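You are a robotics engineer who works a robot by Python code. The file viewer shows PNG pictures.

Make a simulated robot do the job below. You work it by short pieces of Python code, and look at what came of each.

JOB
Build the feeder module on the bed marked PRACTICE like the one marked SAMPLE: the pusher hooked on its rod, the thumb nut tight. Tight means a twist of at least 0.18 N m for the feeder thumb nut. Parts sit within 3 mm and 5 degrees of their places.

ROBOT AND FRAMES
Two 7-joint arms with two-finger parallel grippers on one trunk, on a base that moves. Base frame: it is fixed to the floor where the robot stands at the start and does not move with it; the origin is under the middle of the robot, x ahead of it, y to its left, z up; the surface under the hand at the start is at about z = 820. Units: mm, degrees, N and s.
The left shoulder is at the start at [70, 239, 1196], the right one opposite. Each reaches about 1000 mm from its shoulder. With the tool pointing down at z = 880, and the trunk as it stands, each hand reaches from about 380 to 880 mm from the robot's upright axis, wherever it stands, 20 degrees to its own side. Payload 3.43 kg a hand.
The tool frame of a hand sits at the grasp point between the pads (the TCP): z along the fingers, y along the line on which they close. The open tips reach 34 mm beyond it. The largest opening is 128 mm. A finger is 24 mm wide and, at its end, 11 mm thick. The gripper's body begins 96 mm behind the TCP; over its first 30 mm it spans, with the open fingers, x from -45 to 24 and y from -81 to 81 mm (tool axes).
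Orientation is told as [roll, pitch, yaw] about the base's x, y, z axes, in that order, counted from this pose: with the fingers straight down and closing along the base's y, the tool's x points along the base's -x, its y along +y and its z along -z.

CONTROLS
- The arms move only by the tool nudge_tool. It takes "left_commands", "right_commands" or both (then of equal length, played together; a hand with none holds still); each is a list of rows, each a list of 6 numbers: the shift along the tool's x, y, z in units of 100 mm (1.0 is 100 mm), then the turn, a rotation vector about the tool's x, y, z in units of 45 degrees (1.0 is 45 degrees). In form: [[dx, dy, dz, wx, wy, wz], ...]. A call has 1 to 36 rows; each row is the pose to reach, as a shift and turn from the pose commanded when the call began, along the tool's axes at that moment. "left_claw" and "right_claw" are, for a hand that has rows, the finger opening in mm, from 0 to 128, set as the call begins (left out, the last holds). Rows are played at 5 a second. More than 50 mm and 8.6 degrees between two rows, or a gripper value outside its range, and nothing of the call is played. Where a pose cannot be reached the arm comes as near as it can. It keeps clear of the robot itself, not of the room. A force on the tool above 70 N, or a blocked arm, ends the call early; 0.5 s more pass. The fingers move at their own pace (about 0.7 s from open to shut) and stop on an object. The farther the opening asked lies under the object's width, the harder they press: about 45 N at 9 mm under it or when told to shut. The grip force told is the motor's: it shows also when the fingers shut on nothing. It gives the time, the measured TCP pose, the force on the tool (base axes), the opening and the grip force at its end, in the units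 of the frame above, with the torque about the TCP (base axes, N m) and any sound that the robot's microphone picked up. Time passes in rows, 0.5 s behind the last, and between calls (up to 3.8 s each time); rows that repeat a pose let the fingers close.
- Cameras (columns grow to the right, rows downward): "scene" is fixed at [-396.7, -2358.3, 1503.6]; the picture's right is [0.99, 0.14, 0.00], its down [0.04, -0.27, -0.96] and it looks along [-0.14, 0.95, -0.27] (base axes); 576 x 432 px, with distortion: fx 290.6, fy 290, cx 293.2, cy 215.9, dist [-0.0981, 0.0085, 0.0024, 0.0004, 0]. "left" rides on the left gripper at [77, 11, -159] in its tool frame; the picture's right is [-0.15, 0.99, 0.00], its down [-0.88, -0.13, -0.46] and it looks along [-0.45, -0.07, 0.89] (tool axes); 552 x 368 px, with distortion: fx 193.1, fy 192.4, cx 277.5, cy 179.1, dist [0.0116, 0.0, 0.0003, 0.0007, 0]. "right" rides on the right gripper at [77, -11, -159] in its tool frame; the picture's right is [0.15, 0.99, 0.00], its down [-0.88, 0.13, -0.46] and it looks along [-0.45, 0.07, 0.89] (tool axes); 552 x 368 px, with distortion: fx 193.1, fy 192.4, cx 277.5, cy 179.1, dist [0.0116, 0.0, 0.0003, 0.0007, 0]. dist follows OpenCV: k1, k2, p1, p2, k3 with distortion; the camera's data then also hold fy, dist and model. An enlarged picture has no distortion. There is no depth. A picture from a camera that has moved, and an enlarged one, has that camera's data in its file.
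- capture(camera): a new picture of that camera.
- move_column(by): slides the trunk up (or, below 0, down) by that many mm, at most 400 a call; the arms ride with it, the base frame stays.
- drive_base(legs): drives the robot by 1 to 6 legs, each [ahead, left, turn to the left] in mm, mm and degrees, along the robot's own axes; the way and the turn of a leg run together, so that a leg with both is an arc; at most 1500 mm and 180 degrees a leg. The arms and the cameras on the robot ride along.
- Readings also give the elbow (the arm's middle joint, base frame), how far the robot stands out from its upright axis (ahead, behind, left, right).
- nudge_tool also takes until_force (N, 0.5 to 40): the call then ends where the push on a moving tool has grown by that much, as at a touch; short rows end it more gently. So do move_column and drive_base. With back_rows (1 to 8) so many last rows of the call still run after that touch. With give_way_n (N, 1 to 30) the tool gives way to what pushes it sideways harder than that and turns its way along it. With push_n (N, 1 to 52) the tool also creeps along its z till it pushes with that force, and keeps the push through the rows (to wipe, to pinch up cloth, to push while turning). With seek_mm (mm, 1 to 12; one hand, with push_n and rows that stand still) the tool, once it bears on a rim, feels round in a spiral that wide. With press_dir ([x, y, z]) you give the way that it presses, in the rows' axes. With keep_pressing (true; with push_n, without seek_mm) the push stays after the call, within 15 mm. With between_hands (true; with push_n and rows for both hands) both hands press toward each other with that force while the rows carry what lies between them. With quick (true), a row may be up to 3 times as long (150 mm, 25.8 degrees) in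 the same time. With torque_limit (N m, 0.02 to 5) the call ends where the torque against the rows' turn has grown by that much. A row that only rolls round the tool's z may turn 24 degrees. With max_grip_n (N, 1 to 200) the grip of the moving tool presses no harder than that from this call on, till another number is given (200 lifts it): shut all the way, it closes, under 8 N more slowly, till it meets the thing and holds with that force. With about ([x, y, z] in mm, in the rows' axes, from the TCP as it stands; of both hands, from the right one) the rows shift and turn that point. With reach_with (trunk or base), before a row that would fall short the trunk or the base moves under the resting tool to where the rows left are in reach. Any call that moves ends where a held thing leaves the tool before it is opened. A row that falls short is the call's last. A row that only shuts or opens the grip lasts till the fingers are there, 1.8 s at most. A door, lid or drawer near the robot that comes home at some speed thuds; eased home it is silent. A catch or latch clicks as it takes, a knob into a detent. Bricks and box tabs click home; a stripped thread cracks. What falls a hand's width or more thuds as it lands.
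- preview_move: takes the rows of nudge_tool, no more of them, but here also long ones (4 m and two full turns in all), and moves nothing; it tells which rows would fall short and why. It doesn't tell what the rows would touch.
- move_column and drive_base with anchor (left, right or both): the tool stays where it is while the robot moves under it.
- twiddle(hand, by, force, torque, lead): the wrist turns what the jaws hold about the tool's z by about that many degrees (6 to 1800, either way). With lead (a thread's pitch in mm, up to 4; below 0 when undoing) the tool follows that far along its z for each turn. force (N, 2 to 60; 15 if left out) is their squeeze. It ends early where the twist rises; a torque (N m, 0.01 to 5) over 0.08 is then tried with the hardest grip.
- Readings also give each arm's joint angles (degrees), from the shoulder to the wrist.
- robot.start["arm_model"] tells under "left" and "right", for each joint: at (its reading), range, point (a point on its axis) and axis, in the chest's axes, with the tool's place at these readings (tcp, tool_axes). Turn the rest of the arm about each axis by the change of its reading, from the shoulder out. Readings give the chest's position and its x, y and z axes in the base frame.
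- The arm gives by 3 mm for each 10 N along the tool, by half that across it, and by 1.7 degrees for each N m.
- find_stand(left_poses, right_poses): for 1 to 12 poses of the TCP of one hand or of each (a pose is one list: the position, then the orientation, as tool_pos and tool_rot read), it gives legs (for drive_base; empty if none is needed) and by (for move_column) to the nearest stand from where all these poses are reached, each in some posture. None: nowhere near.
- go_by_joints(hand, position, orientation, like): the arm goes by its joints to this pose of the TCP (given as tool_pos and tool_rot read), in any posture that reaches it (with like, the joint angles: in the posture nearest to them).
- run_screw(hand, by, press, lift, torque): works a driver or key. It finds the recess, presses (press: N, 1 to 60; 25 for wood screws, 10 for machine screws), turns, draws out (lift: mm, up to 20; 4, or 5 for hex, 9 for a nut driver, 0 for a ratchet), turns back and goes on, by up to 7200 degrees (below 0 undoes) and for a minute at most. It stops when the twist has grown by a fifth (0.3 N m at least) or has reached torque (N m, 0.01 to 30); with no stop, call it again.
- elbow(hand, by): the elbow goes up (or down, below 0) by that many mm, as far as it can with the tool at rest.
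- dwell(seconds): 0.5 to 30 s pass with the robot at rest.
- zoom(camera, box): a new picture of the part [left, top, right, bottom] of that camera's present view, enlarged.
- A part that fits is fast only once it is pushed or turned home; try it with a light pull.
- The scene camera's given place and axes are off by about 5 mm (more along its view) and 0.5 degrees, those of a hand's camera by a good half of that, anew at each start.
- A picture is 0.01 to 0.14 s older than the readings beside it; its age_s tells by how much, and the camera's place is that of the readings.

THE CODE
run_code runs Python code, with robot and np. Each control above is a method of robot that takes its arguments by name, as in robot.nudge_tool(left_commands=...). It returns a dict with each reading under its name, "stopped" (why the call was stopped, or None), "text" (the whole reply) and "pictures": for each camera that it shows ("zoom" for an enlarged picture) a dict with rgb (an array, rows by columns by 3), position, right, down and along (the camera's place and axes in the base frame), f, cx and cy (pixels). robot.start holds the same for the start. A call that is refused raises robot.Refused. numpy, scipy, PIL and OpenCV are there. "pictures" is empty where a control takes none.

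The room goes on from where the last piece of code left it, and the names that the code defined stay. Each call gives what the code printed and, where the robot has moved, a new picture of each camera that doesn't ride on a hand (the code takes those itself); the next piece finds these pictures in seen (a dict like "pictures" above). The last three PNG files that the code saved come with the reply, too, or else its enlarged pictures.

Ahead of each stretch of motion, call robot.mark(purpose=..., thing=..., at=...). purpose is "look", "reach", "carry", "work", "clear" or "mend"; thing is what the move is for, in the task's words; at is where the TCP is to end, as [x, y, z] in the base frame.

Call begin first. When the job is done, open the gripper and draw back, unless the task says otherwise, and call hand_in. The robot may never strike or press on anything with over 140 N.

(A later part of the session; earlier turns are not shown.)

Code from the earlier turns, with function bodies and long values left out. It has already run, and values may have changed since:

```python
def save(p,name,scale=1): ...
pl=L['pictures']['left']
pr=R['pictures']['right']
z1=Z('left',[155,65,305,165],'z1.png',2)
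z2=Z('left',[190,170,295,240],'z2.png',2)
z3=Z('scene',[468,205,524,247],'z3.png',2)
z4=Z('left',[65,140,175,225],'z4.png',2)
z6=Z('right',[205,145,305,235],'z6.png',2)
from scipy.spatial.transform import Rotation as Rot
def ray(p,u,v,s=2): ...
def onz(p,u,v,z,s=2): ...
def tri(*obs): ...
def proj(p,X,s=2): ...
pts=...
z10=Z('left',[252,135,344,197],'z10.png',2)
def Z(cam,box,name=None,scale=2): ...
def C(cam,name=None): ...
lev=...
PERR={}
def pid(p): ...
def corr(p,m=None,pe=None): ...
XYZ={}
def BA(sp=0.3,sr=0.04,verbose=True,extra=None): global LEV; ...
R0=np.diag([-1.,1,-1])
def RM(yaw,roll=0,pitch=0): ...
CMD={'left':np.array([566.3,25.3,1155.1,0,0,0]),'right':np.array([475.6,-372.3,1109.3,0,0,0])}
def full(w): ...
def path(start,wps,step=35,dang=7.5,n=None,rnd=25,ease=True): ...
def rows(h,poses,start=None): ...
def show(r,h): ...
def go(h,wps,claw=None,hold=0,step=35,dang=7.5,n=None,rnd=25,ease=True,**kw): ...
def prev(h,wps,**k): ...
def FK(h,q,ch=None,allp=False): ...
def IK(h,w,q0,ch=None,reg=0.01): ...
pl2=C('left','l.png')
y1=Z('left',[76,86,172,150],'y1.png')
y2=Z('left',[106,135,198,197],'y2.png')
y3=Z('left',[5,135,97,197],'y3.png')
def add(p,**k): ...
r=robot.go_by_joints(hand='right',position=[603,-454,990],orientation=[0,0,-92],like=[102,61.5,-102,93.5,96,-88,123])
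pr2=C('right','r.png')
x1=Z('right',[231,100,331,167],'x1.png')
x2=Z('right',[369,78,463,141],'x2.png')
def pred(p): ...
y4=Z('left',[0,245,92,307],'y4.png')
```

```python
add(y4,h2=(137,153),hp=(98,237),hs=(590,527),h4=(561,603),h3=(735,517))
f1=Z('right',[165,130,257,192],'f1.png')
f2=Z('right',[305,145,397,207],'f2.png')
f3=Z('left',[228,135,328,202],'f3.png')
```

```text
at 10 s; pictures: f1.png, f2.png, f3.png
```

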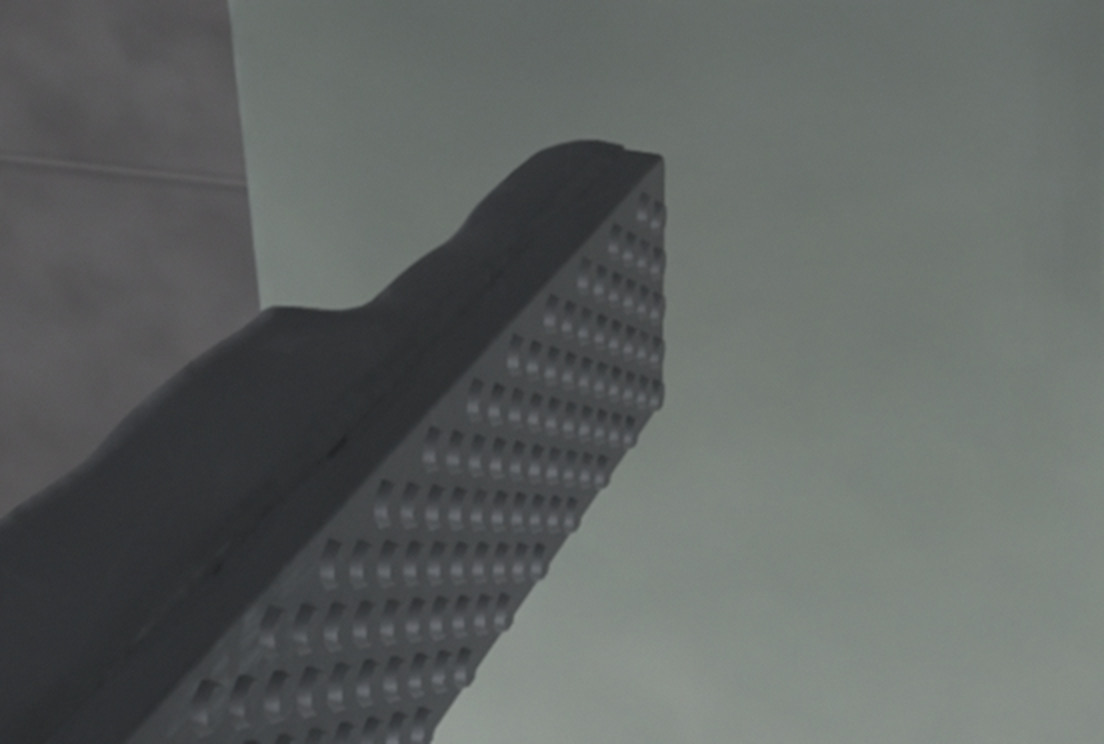

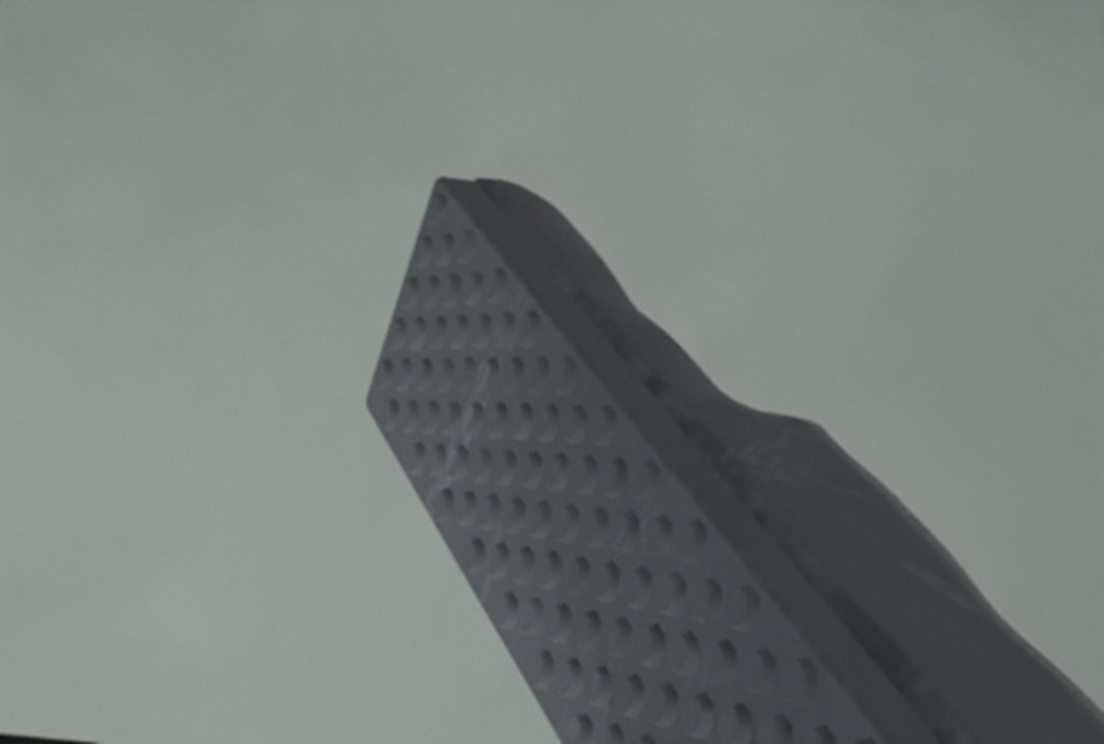

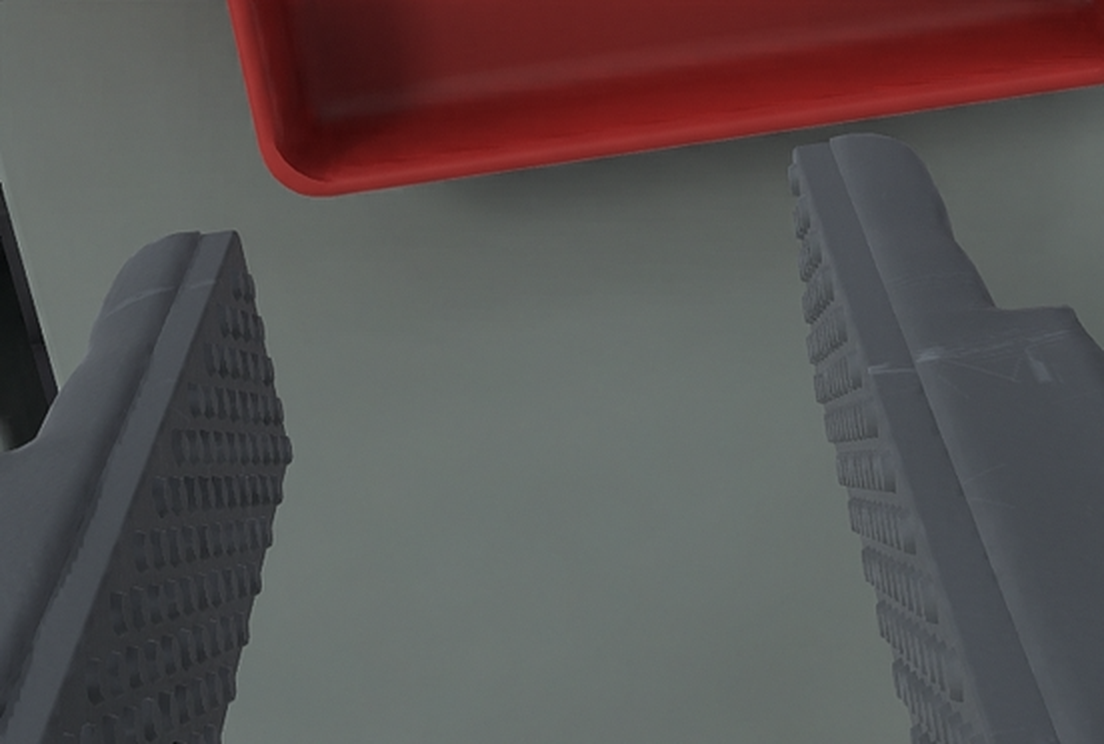

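```python
def camnom(h):
    s=1 if h=='right' else -1; a=np.radians(8.38); t=np.radians(27.04)
    rt=np.array([s*np.sin(a),np.cos(a),0]); al=np.array([-np.sin(t)*np.cos(a),s*np.sin(t)*np.sin(a),np.cos(t)])
    return np.array([77.1,-s*11.36,-159]),np.stack([rt,np.cross(al,rt),al],1)
def toolpose(p):
    t,Rc=camnom(p['cam']); Rw=np.stack([p['right'],p['down'],p['along']],1)
    R=Rot.from_matrix(Rw@Rc.T).as_matrix(); return np.array(p['position'])-R@t,R
def tp(p):
    t,R=toolpose(p); e=Rot.from_matrix(R@R0).as_euler('xyz',degrees=True); return np.array([*t,e[2],e[0],e[1]])
def intool(p,m=None):
    t,R=toolpose(p); q=corr(p,m,pe=np.zeros(6)); q['position']=R.T@(q['position']-t)
    for k in ('right','down','along'): q[k]=R.T@q[k]
    return q
BA(verbose=False)
for p in (pl,pl2,f3,pr,f1): print(tp(p))
FING=[(f1,664,155,1,-1,128.1),(f1,660,408,-1,-1,128.1),(f2,437,177,1,1,128.1),(f2,365,405,-1,1,128.1),
      (f3,237,230,1,-1,49.8),(f3,288,462,-1,-1,49.8),(f3,793,147,1,1,49.8),(z10,1043,90,1,1,128.1),(z10,1047,353,-1,1,128.1),(z2,306,118,-1,-1,128.1),(z1,423,711,1,-1,128.1)]
for p,u,v,sx,sy,w in FING: print(p['cam'],onz(intool(p),u,v,34),sy*w/2)
```

```text
resid stud ('right', np.float64(399.2), np.float64(-382.9), np.float64(1268.5)) [0.05 3.45]
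cost 119.4 dof 173
left [ 2.97  0.99  6.41  0.09 -0.2   0.36] +- [1.16 1.43 2.05 0.06 0.07 0.09]
right [-1.18  1.52 -3.6  -0.06 -0.11  0.09] +- [0.67 1.13 1.97 0.09 0.08 0.1 ]
scene [ 0.27 -1.6  10.39  0.2  -0.4  -0.05] +- [3.56 3.11 4.15 0.07 0.1  0.09]
{'bed': (np.float64(828.77), np.float64(2.24)), 'blk': (np.float64(849.72), np.float64(2.24)), 'h': (np.float64(829.29), np.float64(2.23)), 'pu': (np.float64(838.88), np.float64(2.21))}
[ 566.1    25.27 1154.64   -0.01    0.05   -0.04]
[578.42 199.79 969.29  -0.07   0.12  -0.01]
[578.35 199.67 969.45  -0.07   0.15   0.01]
[ 476.22 -371.62 1109.46   -0.02   -0.02    0.03]
[ 602.93 -452.74  990.    -92.08   -0.02    0.15]
right [ 11.13 -63.41  34.  ] -64.05
right [-12.98 -63.53  34.  ] -64.05
right [10.94 66.72 34.  ] 64.05
right [-12.58  66.71  34.  ] 64.05
left [  9.79 -25.22  34.  ] -24.9
left [-14.48 -25.52  34.  ] -24.9
left [ 9.86 26.66 34.  ] 24.9
left [ 9.76 65.75 34.  ] 64.05
left [-14.12  65.85  34.  ] 64.05
left [-13.76 -64.32  34.  ] -64.05
left [  9.92 -64.26  34.  ] -64.05
at 10 s; pictures: none, as the robot has not moved
```

```python
def fing(X,Lv,M):
    r=[]
    for p,u,v,sx,sy,w in FING:
        q=onz(intool(p,M[p['cam']]),u,v,34); r+= [(q[0]-12*sx)/0.25,(q[1]-sy*(w/2+1))/0.25]
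    return r
BA(extra=fing)
a=(XYZ['pu5']+XYZ['pu6'])/2; b=(XYZ['pu1']+XYZ['pu4'])/2; d=(a-b)/np.linalg.norm(a-b)
g=b+d*44.5; yaw=np.degrees(np.arctan2(-d[1],-d[0])); print(g,yaw)
err=tp(f1)-CMD['right']; print('err',err)
```

```text
resid stud ('right', np.float64(399.2), np.float64(-382.9), np.float64(1268.5)) [0.09 3.44]
cost 143.9 dof 195
left [ 1.86 -0.79  5.53  0.09 -0.15  0.28] +- [0.2  0.22 0.32 0.06 0.05 0.04]
right [-2.97  0.39 -3.64 -0.1  -0.    0.03] +- [0.29 0.31 0.33 0.08 0.06 0.05]
scene [ 2.16 -1.39 10.48  0.19 -0.46 -0.08] +- [2.93 2.75 2.48 0.07 0.07 0.09]
{'bed': (np.float64(829.01), np.float64(0.47)), 'blk': (np.float64(849.98), np.float64(0.45)), 'h': (np.float64(829.58), np.float64(0.51)), 'pu': (np.float64(839.21), np.float64(0.51))}
left [ 488.9   36.5 1313.6] [-0.05  0.38  0.44 -0.04  0.03  0.02]
left [ 501.3  210.7 1128.5] [ 0.01 -0.03 -0.13  0.02 -0.02 -0.02]
left [ 501.3  210.9 1128.3] [ 0.11 -0.22 -0.28  0.02 -0.01  0.  ]
right [ 399.2 -382.9 1268.5] [ 0.47 -0.11 -0.12  0.03  0.07 -0.02]
right [ 594.4 -375.7 1149.2] [ 0.02  0.42  0.31 -0.05 -0.03  0.01]
scene [ -396.7 -2358.3  1503.6] [ 0.01 -0.    0.01  0.   -0.   -0.  ]
A1 [496.84 -46.39 849.98]; A2 [497.17  33.11 849.98]; A3 [547.92  32.59 849.98]; A4 [547.7  -46.43 849.98]; B1 [584.74 -46.62 849.98]; B2 [585.22  32.66 849.98]; B3 [612.14  32.53 849.98]; B4 [611.72 -46.9  849.98]; P1 [ 490.43 -231.14  829.01]; P4 [ 616.91 -231.25  829.01]; P2 [491.41  52.57 829.01]; Lb1 [ 500.11 -196.22  829.01]; Lb2 [500.62 -66.44 829.01]; Lb3 [528.42 -66.53 829.01]; Lb4 [ 527.96 -196.54  829.01]; stud [508.55  -6.98 873.61]; pin [603.11  -7.22 865.05]; head [ 565.73 -105.84  838.66]; pu1 [ 619.33 -500.02  839.21]; pu2 [ 621.43 -409.56  839.21]; pu3 [ 587.51 -408.25  839.21]; pu4 [ 583.46 -498.61  839.21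]; pu3b [ 587.79 -408.47  821.38]; nut [698.66  61.45 839.74]; h1 [ 766.74 -441.98  829.58]; h2 [ 747.3  -389.66  829.58]; hp [ 765.45 -412.89  829.58]; hs [ 854.18 -379.96  829.58]; h4 [ 875.12 -401.8   829.58]; P3 [618.12  52.05 829.01]; S2 [750.36   1.92 829.01]; S4 [ 876.34 -282.44  829.01]; pu5 [ 586.1  -424.1   839.21]; pu6 [ 621.97 -425.48  839.21]; s1 [ 596.34 -417.04  839.21]; s2 [ 596.3  -424.32  839.21]; s3 [ 611.63 -424.89  839.21]; s4 [ 611.94 -417.75  839.21]; n1 [ 600.93 -408.64  839.21]; n2 [ 600.71 -417.1   839.21]; n3 [ 608.37 -417.47  839.21]; n4 [ 608.31 -408.94  839.21]; h3 [ 855.62 -349.75  829.58]; 
[ 602.97 -454.84  839.21] -92.03226522681608
err [-0.07  1.26 -0.   -0.08 -0.02  0.15]
at 10 s; pictures: none, as the robot has not moved
```

```python
robot.mark(purpose='reach',thing='pusher',at=[603,-455,858])
r=go('right',[[603,-455.5,858,-92]],claw=56,step=28)
pg0=C('right'); print(tp(pg0))
x4=Z('right',[222,118,342,198],'x4.png')
if not r['stopped']:
    r=go('right',[CMD['right']],claw=0,n=1)
    x5=Z('right',[236,115,328,177],'x5.png'); print(tp(x5))
    x6=Z('right',[202,118,362,225],'x6.png')
    pred(x4);pred(x5);pred(x6)
```

```text
t 12.3 stopped None
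   right tool_pos [602.9, -458.0, 860.0]
   right tool_rot [-0.2, 0.2, -92.0]
   right force [0.8, -0.3, -0.6]
   right ft_torque [0.0, 0.01, 0.02]
   right grip_width 56.0
   right gripper_force 0.1
   right joint angles [88.4, 61.2, -102.5, 92.6, 88.6, -76.0, 123.6]
   right elbow [303.5, -599.3, 1179.9]
   right joints allow a turn about the tool's z of: [40.0, -290.0]
   chest position: [5.0, -1.1, 1192.9]
[ 601.92 -456.68  860.89  -91.93   -0.23    0.05]
t 12.8 stopped None
   right tool_pos [602.8, -457.9, 859.9]
   right tool_rot [-0.2, 0.2, -92.0]
   right force [0.5, 0.4, 1.2]
   right ft_torque [-0.08, -0.03, 0.06]
   right grip_width 35.1
   right gripper_force 45.4
   right joint angles [88.4, 61.2, -102.5, 92.6, 88.6, -76.0, 123.6]
   right elbow [303.5, -599.3, 1179.9]
   right joints allow a turn about the tool's z of: [40.0, -290.0]
   chest position: [5.0, -1.1, 1192.9]
[ 601.81 -456.54  860.77  -91.92   -0.24    0.06]
{'pu2': (786, 41), 'pu5': (424, 144), 'pu6': (764, 196), 's1': (530, 87), 's2': (522, 157), 's3': (667, 179), 's4': (680, 111), 'n1': (586, 8), 'n2': (573, 92), 'n3': (646, 104), 'n4': (658, 19)}
{'pu2': (857, 88), 'pu3': (424, 20), 'pu5': (387, 222), 'pu6': (828, 289), 's1': (525, 148), 's2': (514, 240), 's3': (702, 268), 's4': (720, 180), 'n1': (597, 45), 'n2': (580, 155), 'n3': (676, 171), 'n4': (691, 60)}
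{'pu1': (616, 588), 'pu2': (729, 31), 'pu4': (400, 560), 'pu5': (457, 109), 'pu6': (712, 148), 's1': (537, 66), 's2': (530, 119), 's3': (639, 135), 's4': (649, 84), 'n1': (578, 7), 'n2': (569, 70), 'n3': (624, 79), 'n4': (633, 15)}
at 13 s; pictures: scene, x4.png, x5.png, x6.png
```

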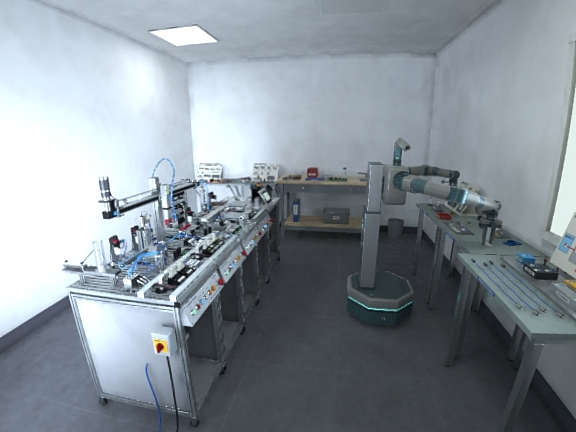

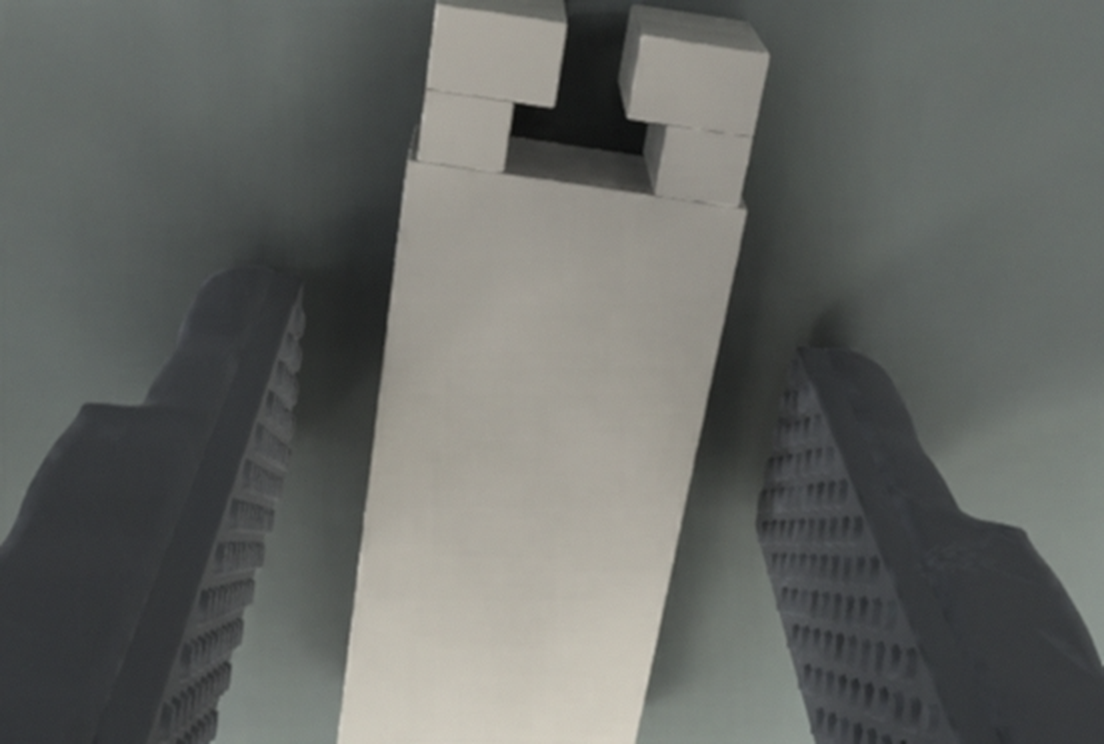

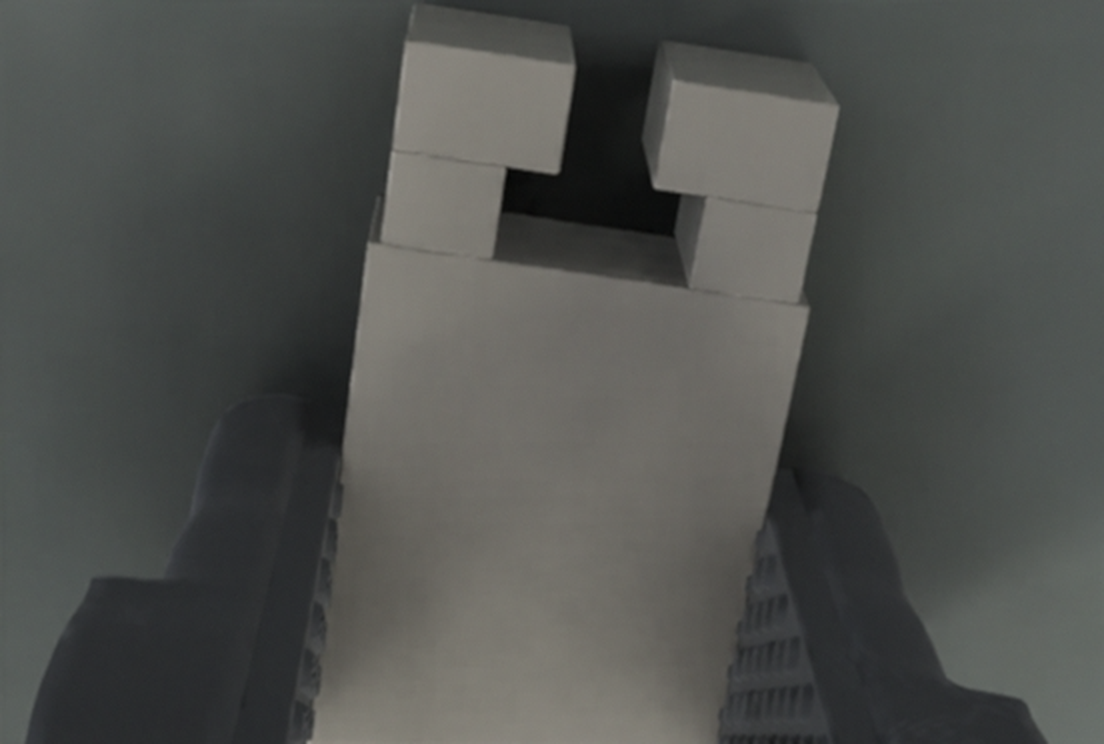

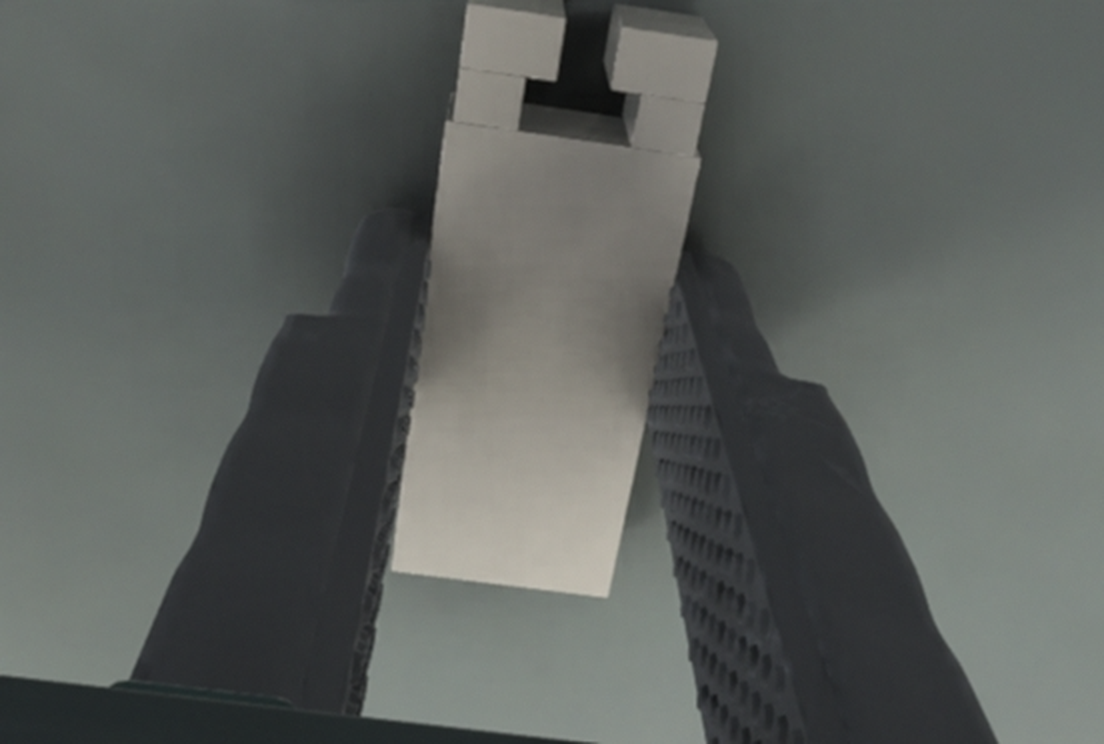

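```python
add(x4,pu2=(770,54),pu5=(407,159),pu6=(747,208),s1=(514,102),s2=(505,173),s3=(654,194),s4=(665,126),n1=(567,23),n2=(555,107),n3=(628,119),n4=(642,34))
robot.mark(purpose='carry',thing='pusher',at=[565.7,-70.5,868])
r=go('right',[[603,-455.5,925,-92],[545,-329,935,-30],[565.7,-70.5,935,90],[565.7,-70.5,902,90]],step=30,dang=7.6,rnd=30)
pr3=C('right','r.png'); print(tp(pr3))
pl3=C('left'); y5=Z('left',[40,110,180,204],'y5.png')
```

```text
!! stopped; CMD must be resynced
t 14.8 stopped stopped in row 7 (right hand): the held thing left the tool; the commanded pose is now the measured one
   right tool_pos [571.7, -385.4, 931.0]
   right tool_rot [0.1, 0.2, -59.2]
   right force [-0.1, -0.1, 0.3]
   right ft_torque [0.04, 0.02, -0.01]
   right grip_width 0.0
   right gripper_force 31.3
   right joint angles [93.8, 61.0, -99.3, 105.6, 90.1, -83.5, 103.8]
   right elbow [305.1, -598.9, 1204.9]
   right joints allow a turn about the tool's z of: [60.0, -270.0]
   chest position: [4.1, -0.5, 1195.8]
   stopped in row 7 (right hand): the held thing left the tool; the commanded pose is now the measured one
[ 572.65 -386.98  932.7   -59.18   -0.04    0.07]
at 15 s; pictures: scene, r.png, y5.png
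```

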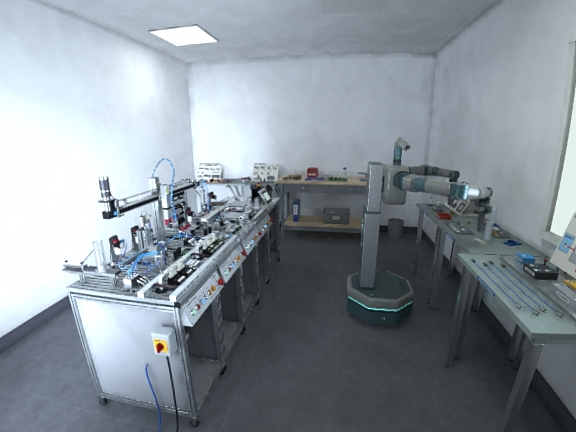

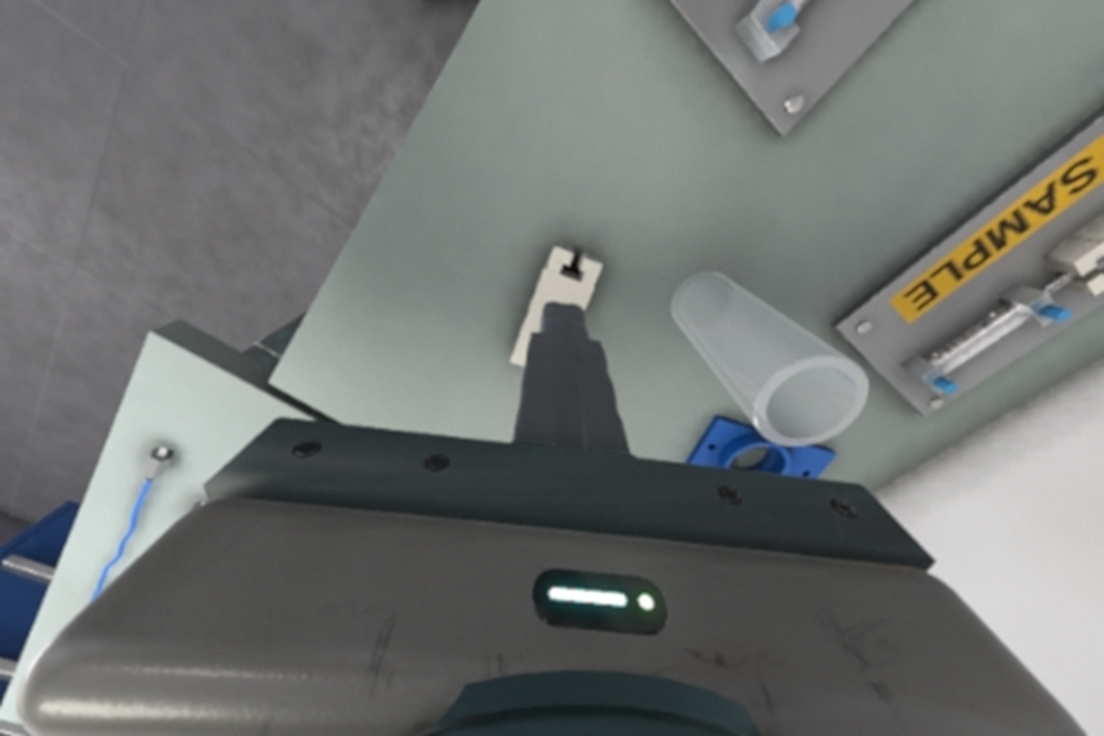

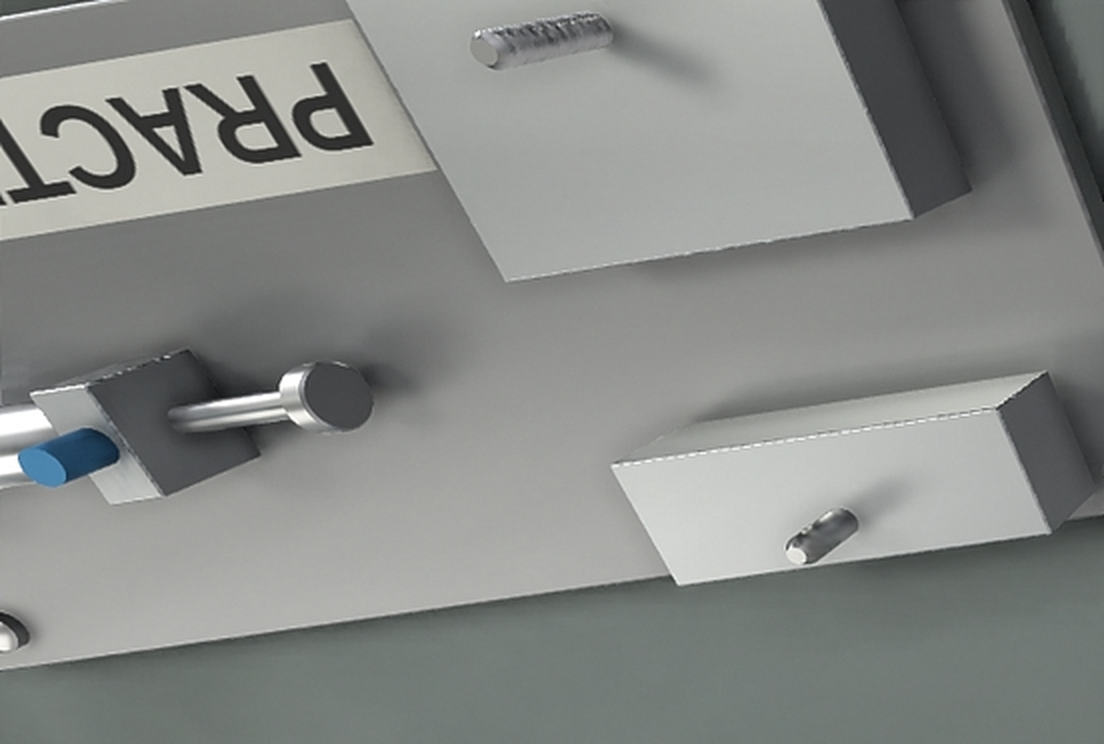

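```python
print(r['text'])
x7=Z('right',[228,118,330,188],'x7.png')
s1=Z('scene',[460,212,524,260],'s1.png')
x8=Z('right',[330,125,450,240],'x8.png')
pred(x8)
```

```text
t: 14.8
left_tool_pos: [577.1, 201.4, 970.3]
left_tool_rot: [0.2, 0.2, 0.0]
left_force: [-0.1, 0.6, -0.1]
left_ft_torque: [-0.02, 0.0, -0.02]
left_grip_width: 49.8
left_gripper_force: 0.1
left_joint angles: [92.0, 41.5, -90.8, 108.7, -88.5, 90.1, -112.8]
left_elbow: [416.1, 500.3, 1206.9]
right_tool_pos: [571.7, -385.4, 931.0]
right_tool_rot: [0.1, 0.2, -59.2]
right_force: [-0.1, -0.1, 0.3]
right_ft_torque: [0.04, 0.02, -0.01]
right_grip_width: 0.0
right_gripper_force: 31.3
right_joint angles: [93.8, 61.0, -99.3, 105.6, 90.1, -83.5, 103.8]
right_elbow: [305.1, -598.9, 1204.9]
right joints allow a turn about the tool's z of: [60.0, -270.0]
trunk travel left (down, up): [-676.0, 264.0]
robot x, y, heading: [0.7, 2.0, 0.0]
stands out: [640.0, 299.0, 567.0, 677.0]
chest position: [4.1, -0.5, 1195.8]
chest axes: [[1.0, 0.0, -0.0041], [0.0, 1.0, 0.0008], [0.0041, -0.0008, 1.0]]
stopped in row 7 (right hand): the held thing left the tool; the commanded pose is now the measured one
{'h1': (258, 698), 'h2': (359, 542), 'hp': (336, 632), 'hs': (635, 717), 'S4': (1007, 536), 'h3': (733, 655)}
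at 15 s; pictures: x7.png, s1.png, x8.png
```

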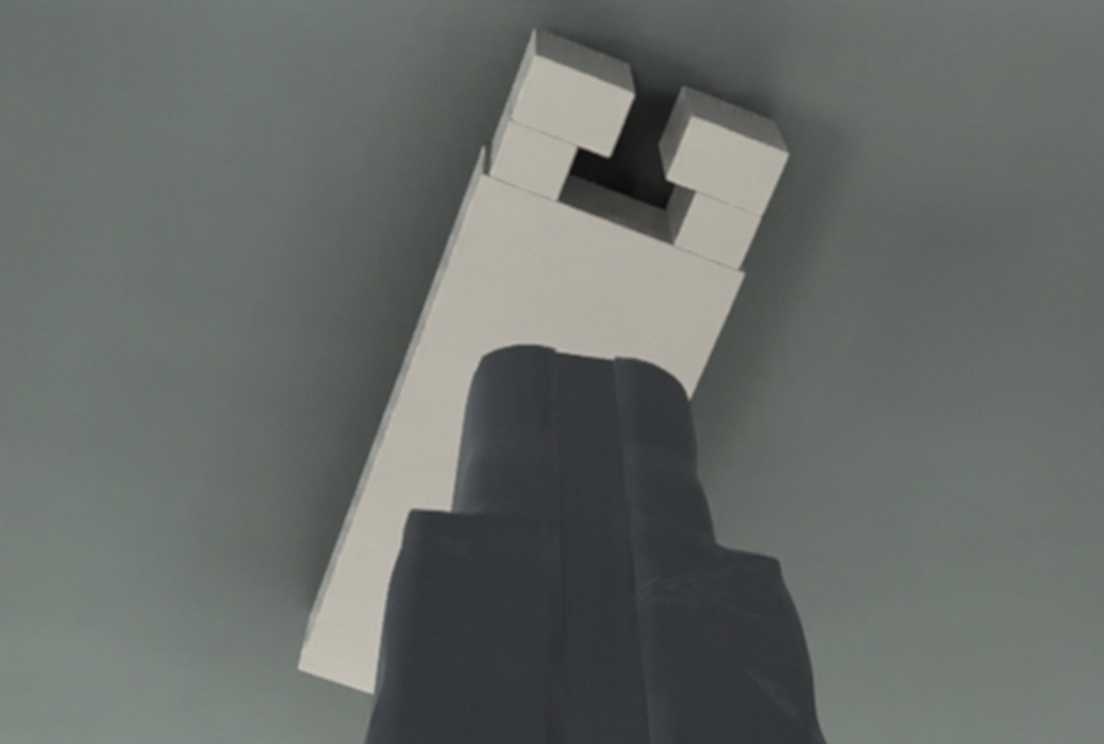

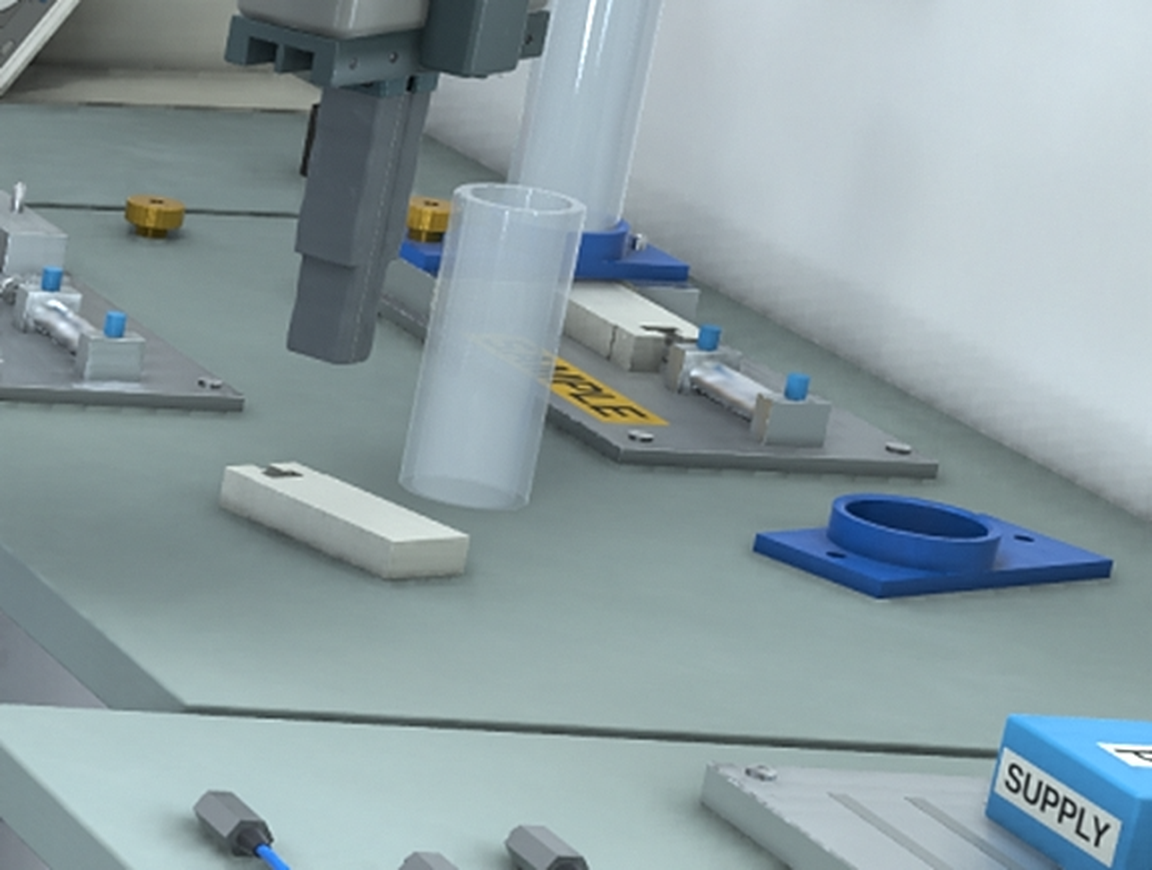

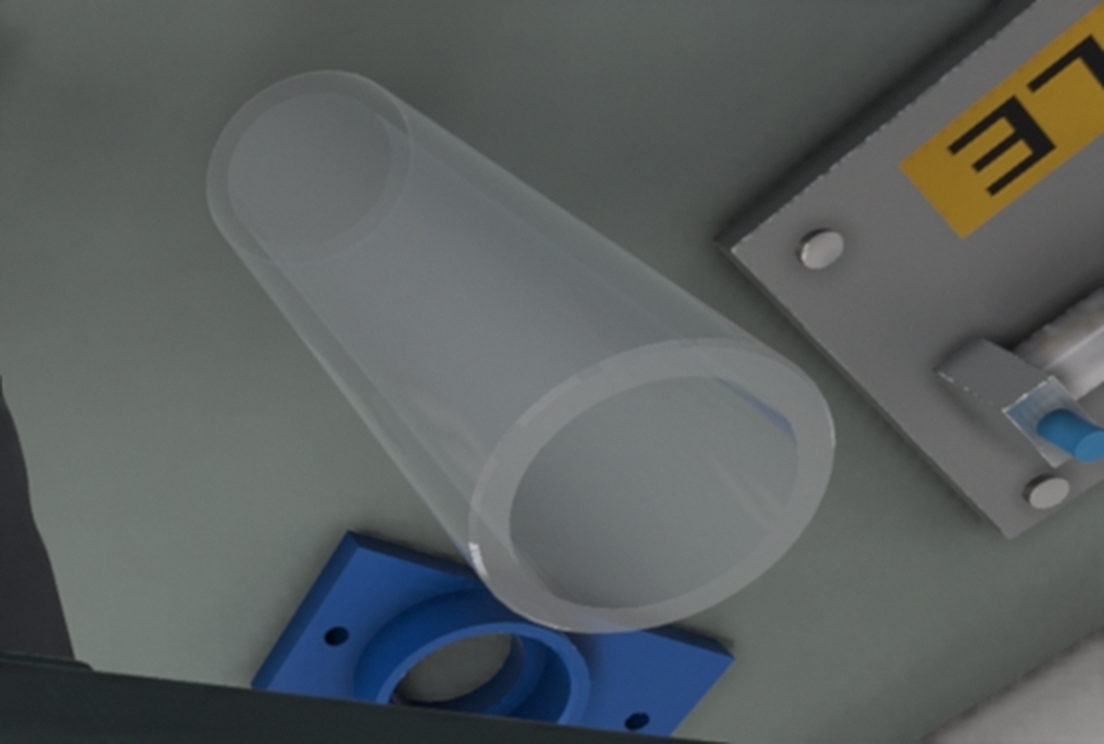

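```python
add(x8,h2=(359,543),hp=(336,635),hs=(637,721),h3=(735,658),S4=(1008,540,2))
BA(sp=0.7,sr=0.1,extra=fing,verbose=False)
for k,v in PERR.items(): print(k[0],np.array(k[1:]),v)
def truetool(p):
    # tool pose after the per-picture pose correction
    q=corr(p); qi=intool(p)
    Rw=np.stack([q['right'],q['down'],q['along']],1); Rt=np.stack([qi['right'],qi['down'],qi['along']],1)
    R=Rot.from_matrix(Rw@Rt.T).as_matrix(); t=q['position']-R@qi['position']
    e=Rot.from_matrix(R@R0).as_euler('xyz',degrees=True); return np.array([*t,e[2],e[0],e[1]])
for p in (pr,f1,x4,x7): print(truetool(p))
# pusher model: origin at slot centre, +x toward T end
a=(XYZ['pu5']+XYZ['pu6'])/2; b=(XYZ['pu1']+XYZ['pu4'])/2; d=(a-b)/np.linalg.norm(a-b); Rp=np.stack([d,np.cross([0,0,1],d),[0,0,1]],1)
o=np.mean([XYZ[k] for k in ('s1','s2','s3','s4')],0)
PU={k:Rp.T@(XYZ[k]-o) for k in XYZ if lev.get(k)=='pu'}; print(PU)
def fit2d(p,model,obs,z):
    A=np.array([model[k][:2] for k in obs]);B=np.array([onz(p,*v,z)[:2] for v in obs.values()])
    a=A-A.mean(0);b=B-B.mean(0);th=np.arctan2((a[:,0]*b[:,1]-a[:,1]*b[:,0]).sum(),(a*b).sum())
    R=np.array([[np.cos(th),-np.sin(th)],[np.sin(th),np.cos(th)]]);t=B.mean(0)-R@A.mean(0)
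    return t,np.degrees(th),np.abs(A@R.T+t-B).max()
t,th,e=fit2d(corr(x7),PU,dict(pu2=(790,153),pu3=(535,57),pu4=(301,670),pu5=(483,174),pu6=(746,273),s1=(578,147),s2=(558,201),s3=(672,244),n1=(635,95),n2=(611,157),n3=(668,179),n4=(694,116)),LEV['pu'])
g=t-35*np.array([np.cos(np.radians(th)),np.sin(np.radians(th))]); print(t,th,e,g,th-180)
```

```text
resid stud ('right', np.float64(399.2), np.float64(-382.9), np.float64(1268.5)) [0.1  3.25]
cost 140.5 dof 227
left [ 1.95 -0.73  5.46  0.11 -0.18  0.31] +- [0.3  0.3  0.34 0.08 0.08 0.06]
right [-2.56  0.7  -3.89 -0.01 -0.13  0.07] +- [0.38 0.42 0.37 0.11 0.09 0.07]
scene [ 0.41 -1.72 10.76  0.19 -0.41 -0.05] +- [3.21 2.86 3.23 0.11 0.12 0.12]
{'bed': (np.float64(829.03), np.float64(0.64)), 'blk': (np.float64(849.98), np.float64(0.62)), 'h': (np.float64(829.54), np.float64(0.66)), 'pu': (np.float64(839.22), np.float64(0.66))}
left [ 488.9   36.5 1313.6] [-0.09  0.53  0.52 -0.03 -0.    0.04]
right [ 399.2 -382.9 1268.5] [ 0.41 -0.17 -0.55  0.02  0.11 -0.02]
scene [ -396.7 -2358.3  1503.6] [ 0.01 -0.03  0.08  0.01 -0.02 -0.  ]
left [ 501.3  210.9 1128.3] [-0.03 -0.22 -0.43 -0.01  0.01  0.03]
right [ 594.4 -375.7 1149.2] [-0.32  0.95  0.28 -0.1  -0.05 -0.04]
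left [ 501.3  210.7 1128.5] [ 0.07 -0.17 -0.29  0.04 -0.04 -0.02]
right [ 523.6 -326.7 1091.8] [-0.14 -0.06  0.22  0.04 -0.04 -0.03]
right [ 593.8 -379.4 1020. ] [ 0.81 -0.87  0.25  0.05  0.04  0.05]
[ 475.65 -370.94 1109.84    0.04    0.07    0.07]
[ 602.61 -454.03  990.3   -92.06   -0.06    0.05]
[ 602.75 -455.76  860.2   -91.96   -0.18    0.11]
[ 572.39 -387.1   932.41  -59.17   -0.1     0.11]
{'pu1': array([-78.49, -17.96,   0.  ]), 'pu2': array([ 12.17, -16.96,   0.  ]), 'pu3': array([12.23, 17.06,  0.  ]), 'pu4': array([-78.37,  17.98,   0.  ]), 'pu5': array([-3.71, 17.99,  0.  ]), 'pu6': array([ -3.72, -17.97,   0.  ]), 's1': array([3.7 , 7.91, 0.  ]), 's2': array([-3.64,  7.74,  0.  ]), 's3': array([-3.6 , -7.85,  0.  ]), 's4': array([ 3.55, -7.79,  0.  ]), 'n1': array([12.26,  3.72,  0.  ]), 'n2': array([3.8 , 3.63, 0.  ]), 'n3': array([ 3.7 , -4.01,  0.  ]), 'n4': array([12.26, -3.82,  0.  ])}
[ 570.67 -372.09] 108.47670884313101 0.3504716756438597 [ 581.76 -405.29] -71.52329115686899
at 15 s; pictures: none, as the robot has not moved
```

```python
CMD['right']=np.array([572.2,-386.5,932.0,-59.2,0,0.1])
robot.mark(purpose='mend',thing='pusher',at=[581.8,-405.3,857])
r=go('right',[[581.8,-405.3,905,-71.5],[581.8,-405.3,856.5,-71.5]],claw=56,step=18,dang=5,rnd=12)
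x9=Z('right',[202,108,362,215],'x9.png'); print(tp(x9))
```

```text
t 16.8 stopped None
   right tool_pos [580.8, -405.9, 855.1]
   right tool_rot [0.1, -0.2, -71.5]
   right force [0.0, 0.7, 0.5]
   right ft_torque [0.01, 0.0, -0.01]
   right grip_width 56.0
   right gripper_force 0.0
   right joint angles [86.1, 60.4, -100.5, 100.9, 85.0, -76.6, 112.8]
   right elbow [308.9, -595.9, 1175.0]
   right joints allow a turn about the tool's z of: [60.0, -280.0]
   chest position: [4.1, -0.4, 1195.8]
[ 582.01 -405.55  856.52  -71.42    0.03   -0.23]
at 17 s; pictures: scene, x9.png
```

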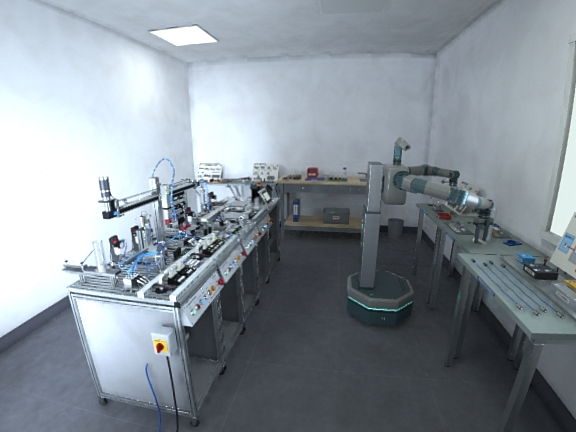

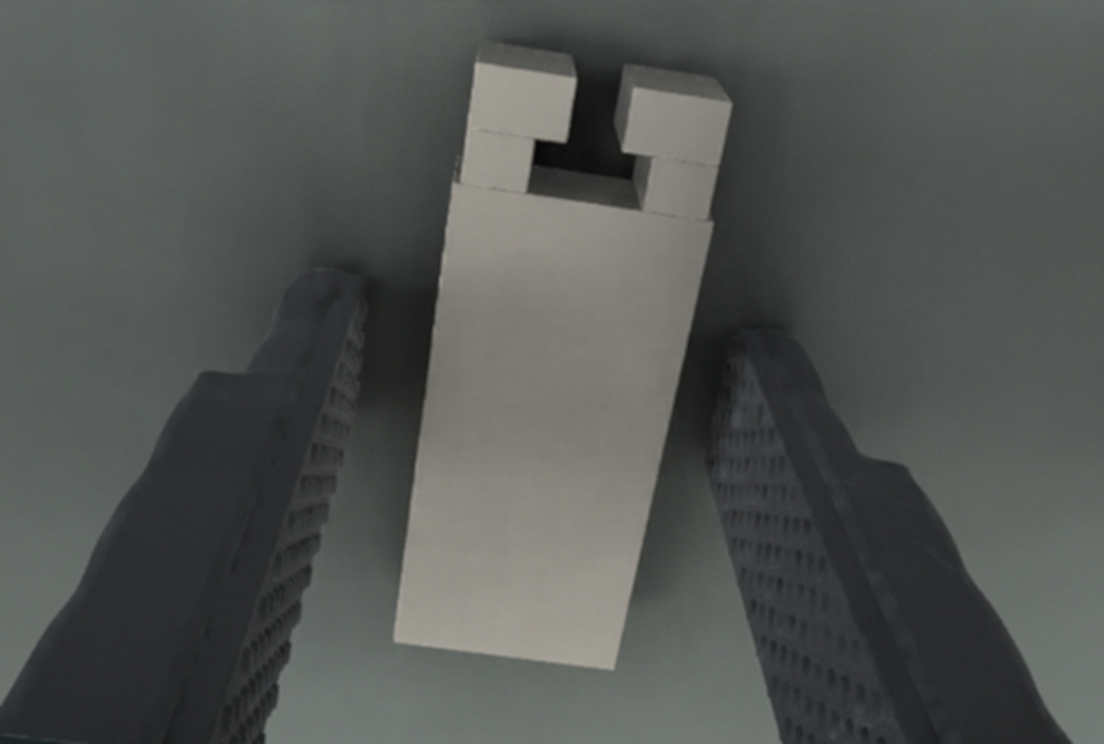

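```python
r=go('right',[CMD['right']],claw=0,n=1,hold=1)
x10=Z('right',[202,108,362,215],'x10.png')
robot.mark(purpose='carry',thing='pusher',at=[565.7,-70.8,864])
r=go('right',[[581.8,-405.3,880,-71.5]],step=8)
x11=Z('right',[202,108,362,215],'x11.png')
```

```text
t 17.5 stopped None
   right tool_pos [580.5, -406.3, 855.0]
   right tool_rot [0.0, -0.2, -71.5]
   right force [0.2, 0.1, 0.5]
   right ft_torque [-0.01, -0.02, 0.0]
   right grip_width 35.0
   right gripper_force 44.9
   right joint angles [86.0, 60.4, -100.4, 100.9, 85.1, -76.7, 112.7]
   right elbow [309.2, -597.4, 1172.8]
   right joints allow a turn about the tool's z of: [60.0, -280.0]
   chest position: [4.2, -0.5, 1195.8]
t 19.1 stopped None
   right tool_pos [582.1, -405.5, 878.6]
   right tool_rot [0.0, -0.2, -71.4]
   right force [0.4, 0.1, -0.7]
   right ft_torque [-0.03, 0.0, -0.01]
   right grip_width 35.0
   right gripper_force 45.0
   right joint angles [90.5, 60.7, -102.4, 101.8, 87.5, -78.1, 112.8]
   right elbow [305.0, -597.0, 1189.6]
   right joints allow a turn about the tool's z of: [60.0, -280.0]
   chest position: [6.0, 0.4, 1192.8]
at 19 s; pictures: scene, x10.png, x11.png
```

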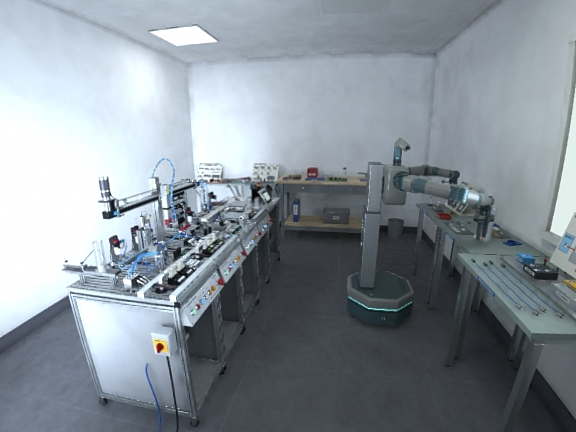

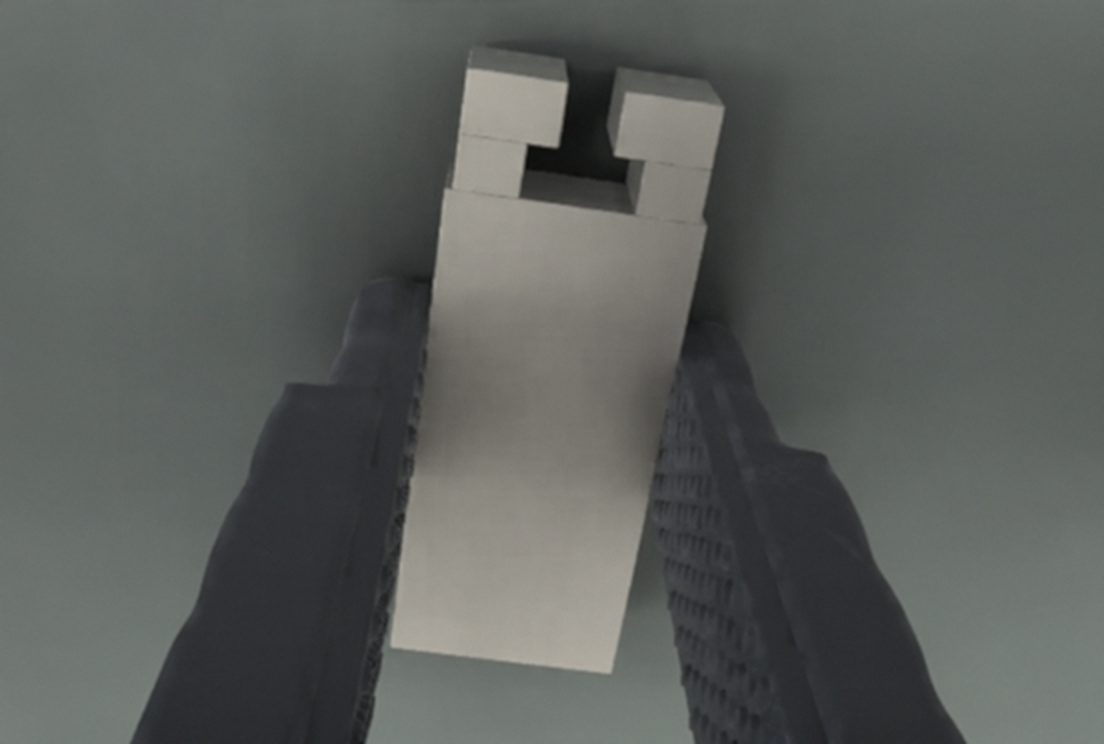

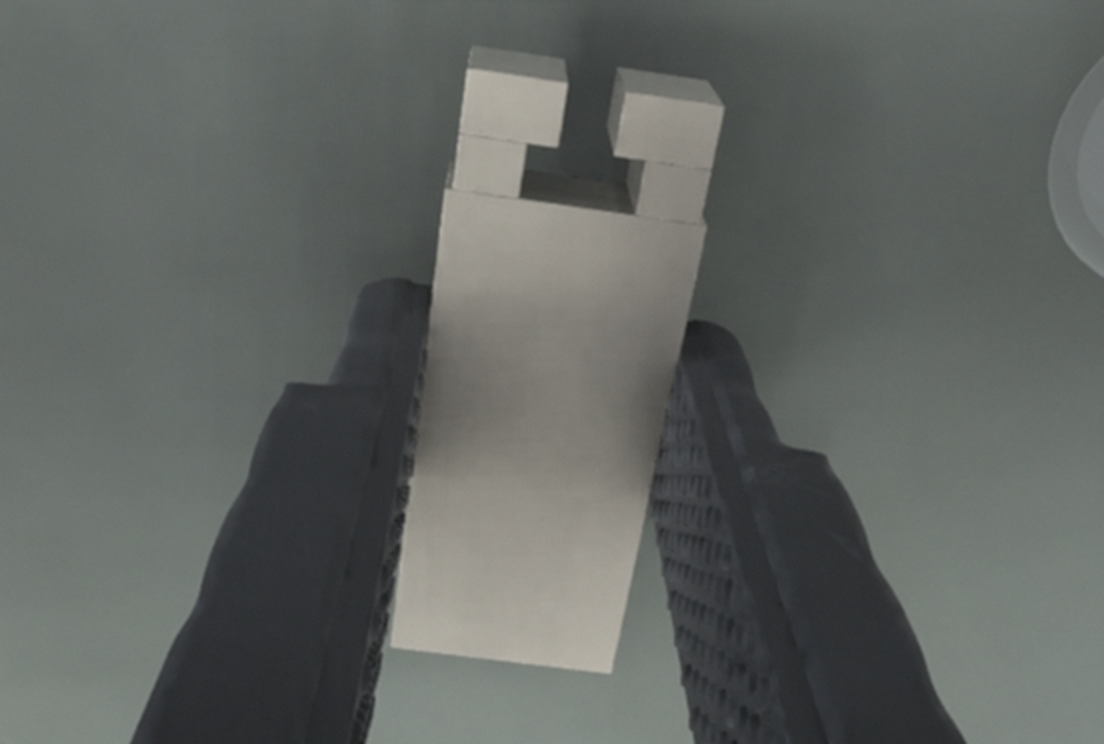

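```python
r=go('right',[[565,-380,918,-58],[548,-300,924,-18],[565.9,-70.8,924,90],[565.9,-70.8,893,90]],step=24,dang=6.2,rnd=25)
pr3=C('right','r.png'); print(tp(pr3))
y5=Z('left',[20,110,180,217],'y5.png')
x12=Z('right',[182,60,382,194],'x12.png')
```

```text
t 25.9 stopped None
   right tool_pos [566.5, -70.3, 891.6]
   right tool_rot [-0.1, -0.4, 89.7]
   right force [-0.4, -0.2, -0.6]
   right ft_torque [-0.01, -0.01, 0.03]
   right grip_width 35.0
   right gripper_force 44.8
   right joint angles [89.9, 25.4, -99.9, 105.1, 87.0, -79.9, -9.8]
   right elbow [469.2, -397.9, 1187.6]
   right joints allow a turn about the tool's z of: [180.0, -160.0]
   chest position: [5.2, 0.1, 1194.2]
[567.28 -70.86 892.51  89.86  -0.16  -0.4 ]
at 26 s; pictures: scene, r.png, y5.png, x12.png
```

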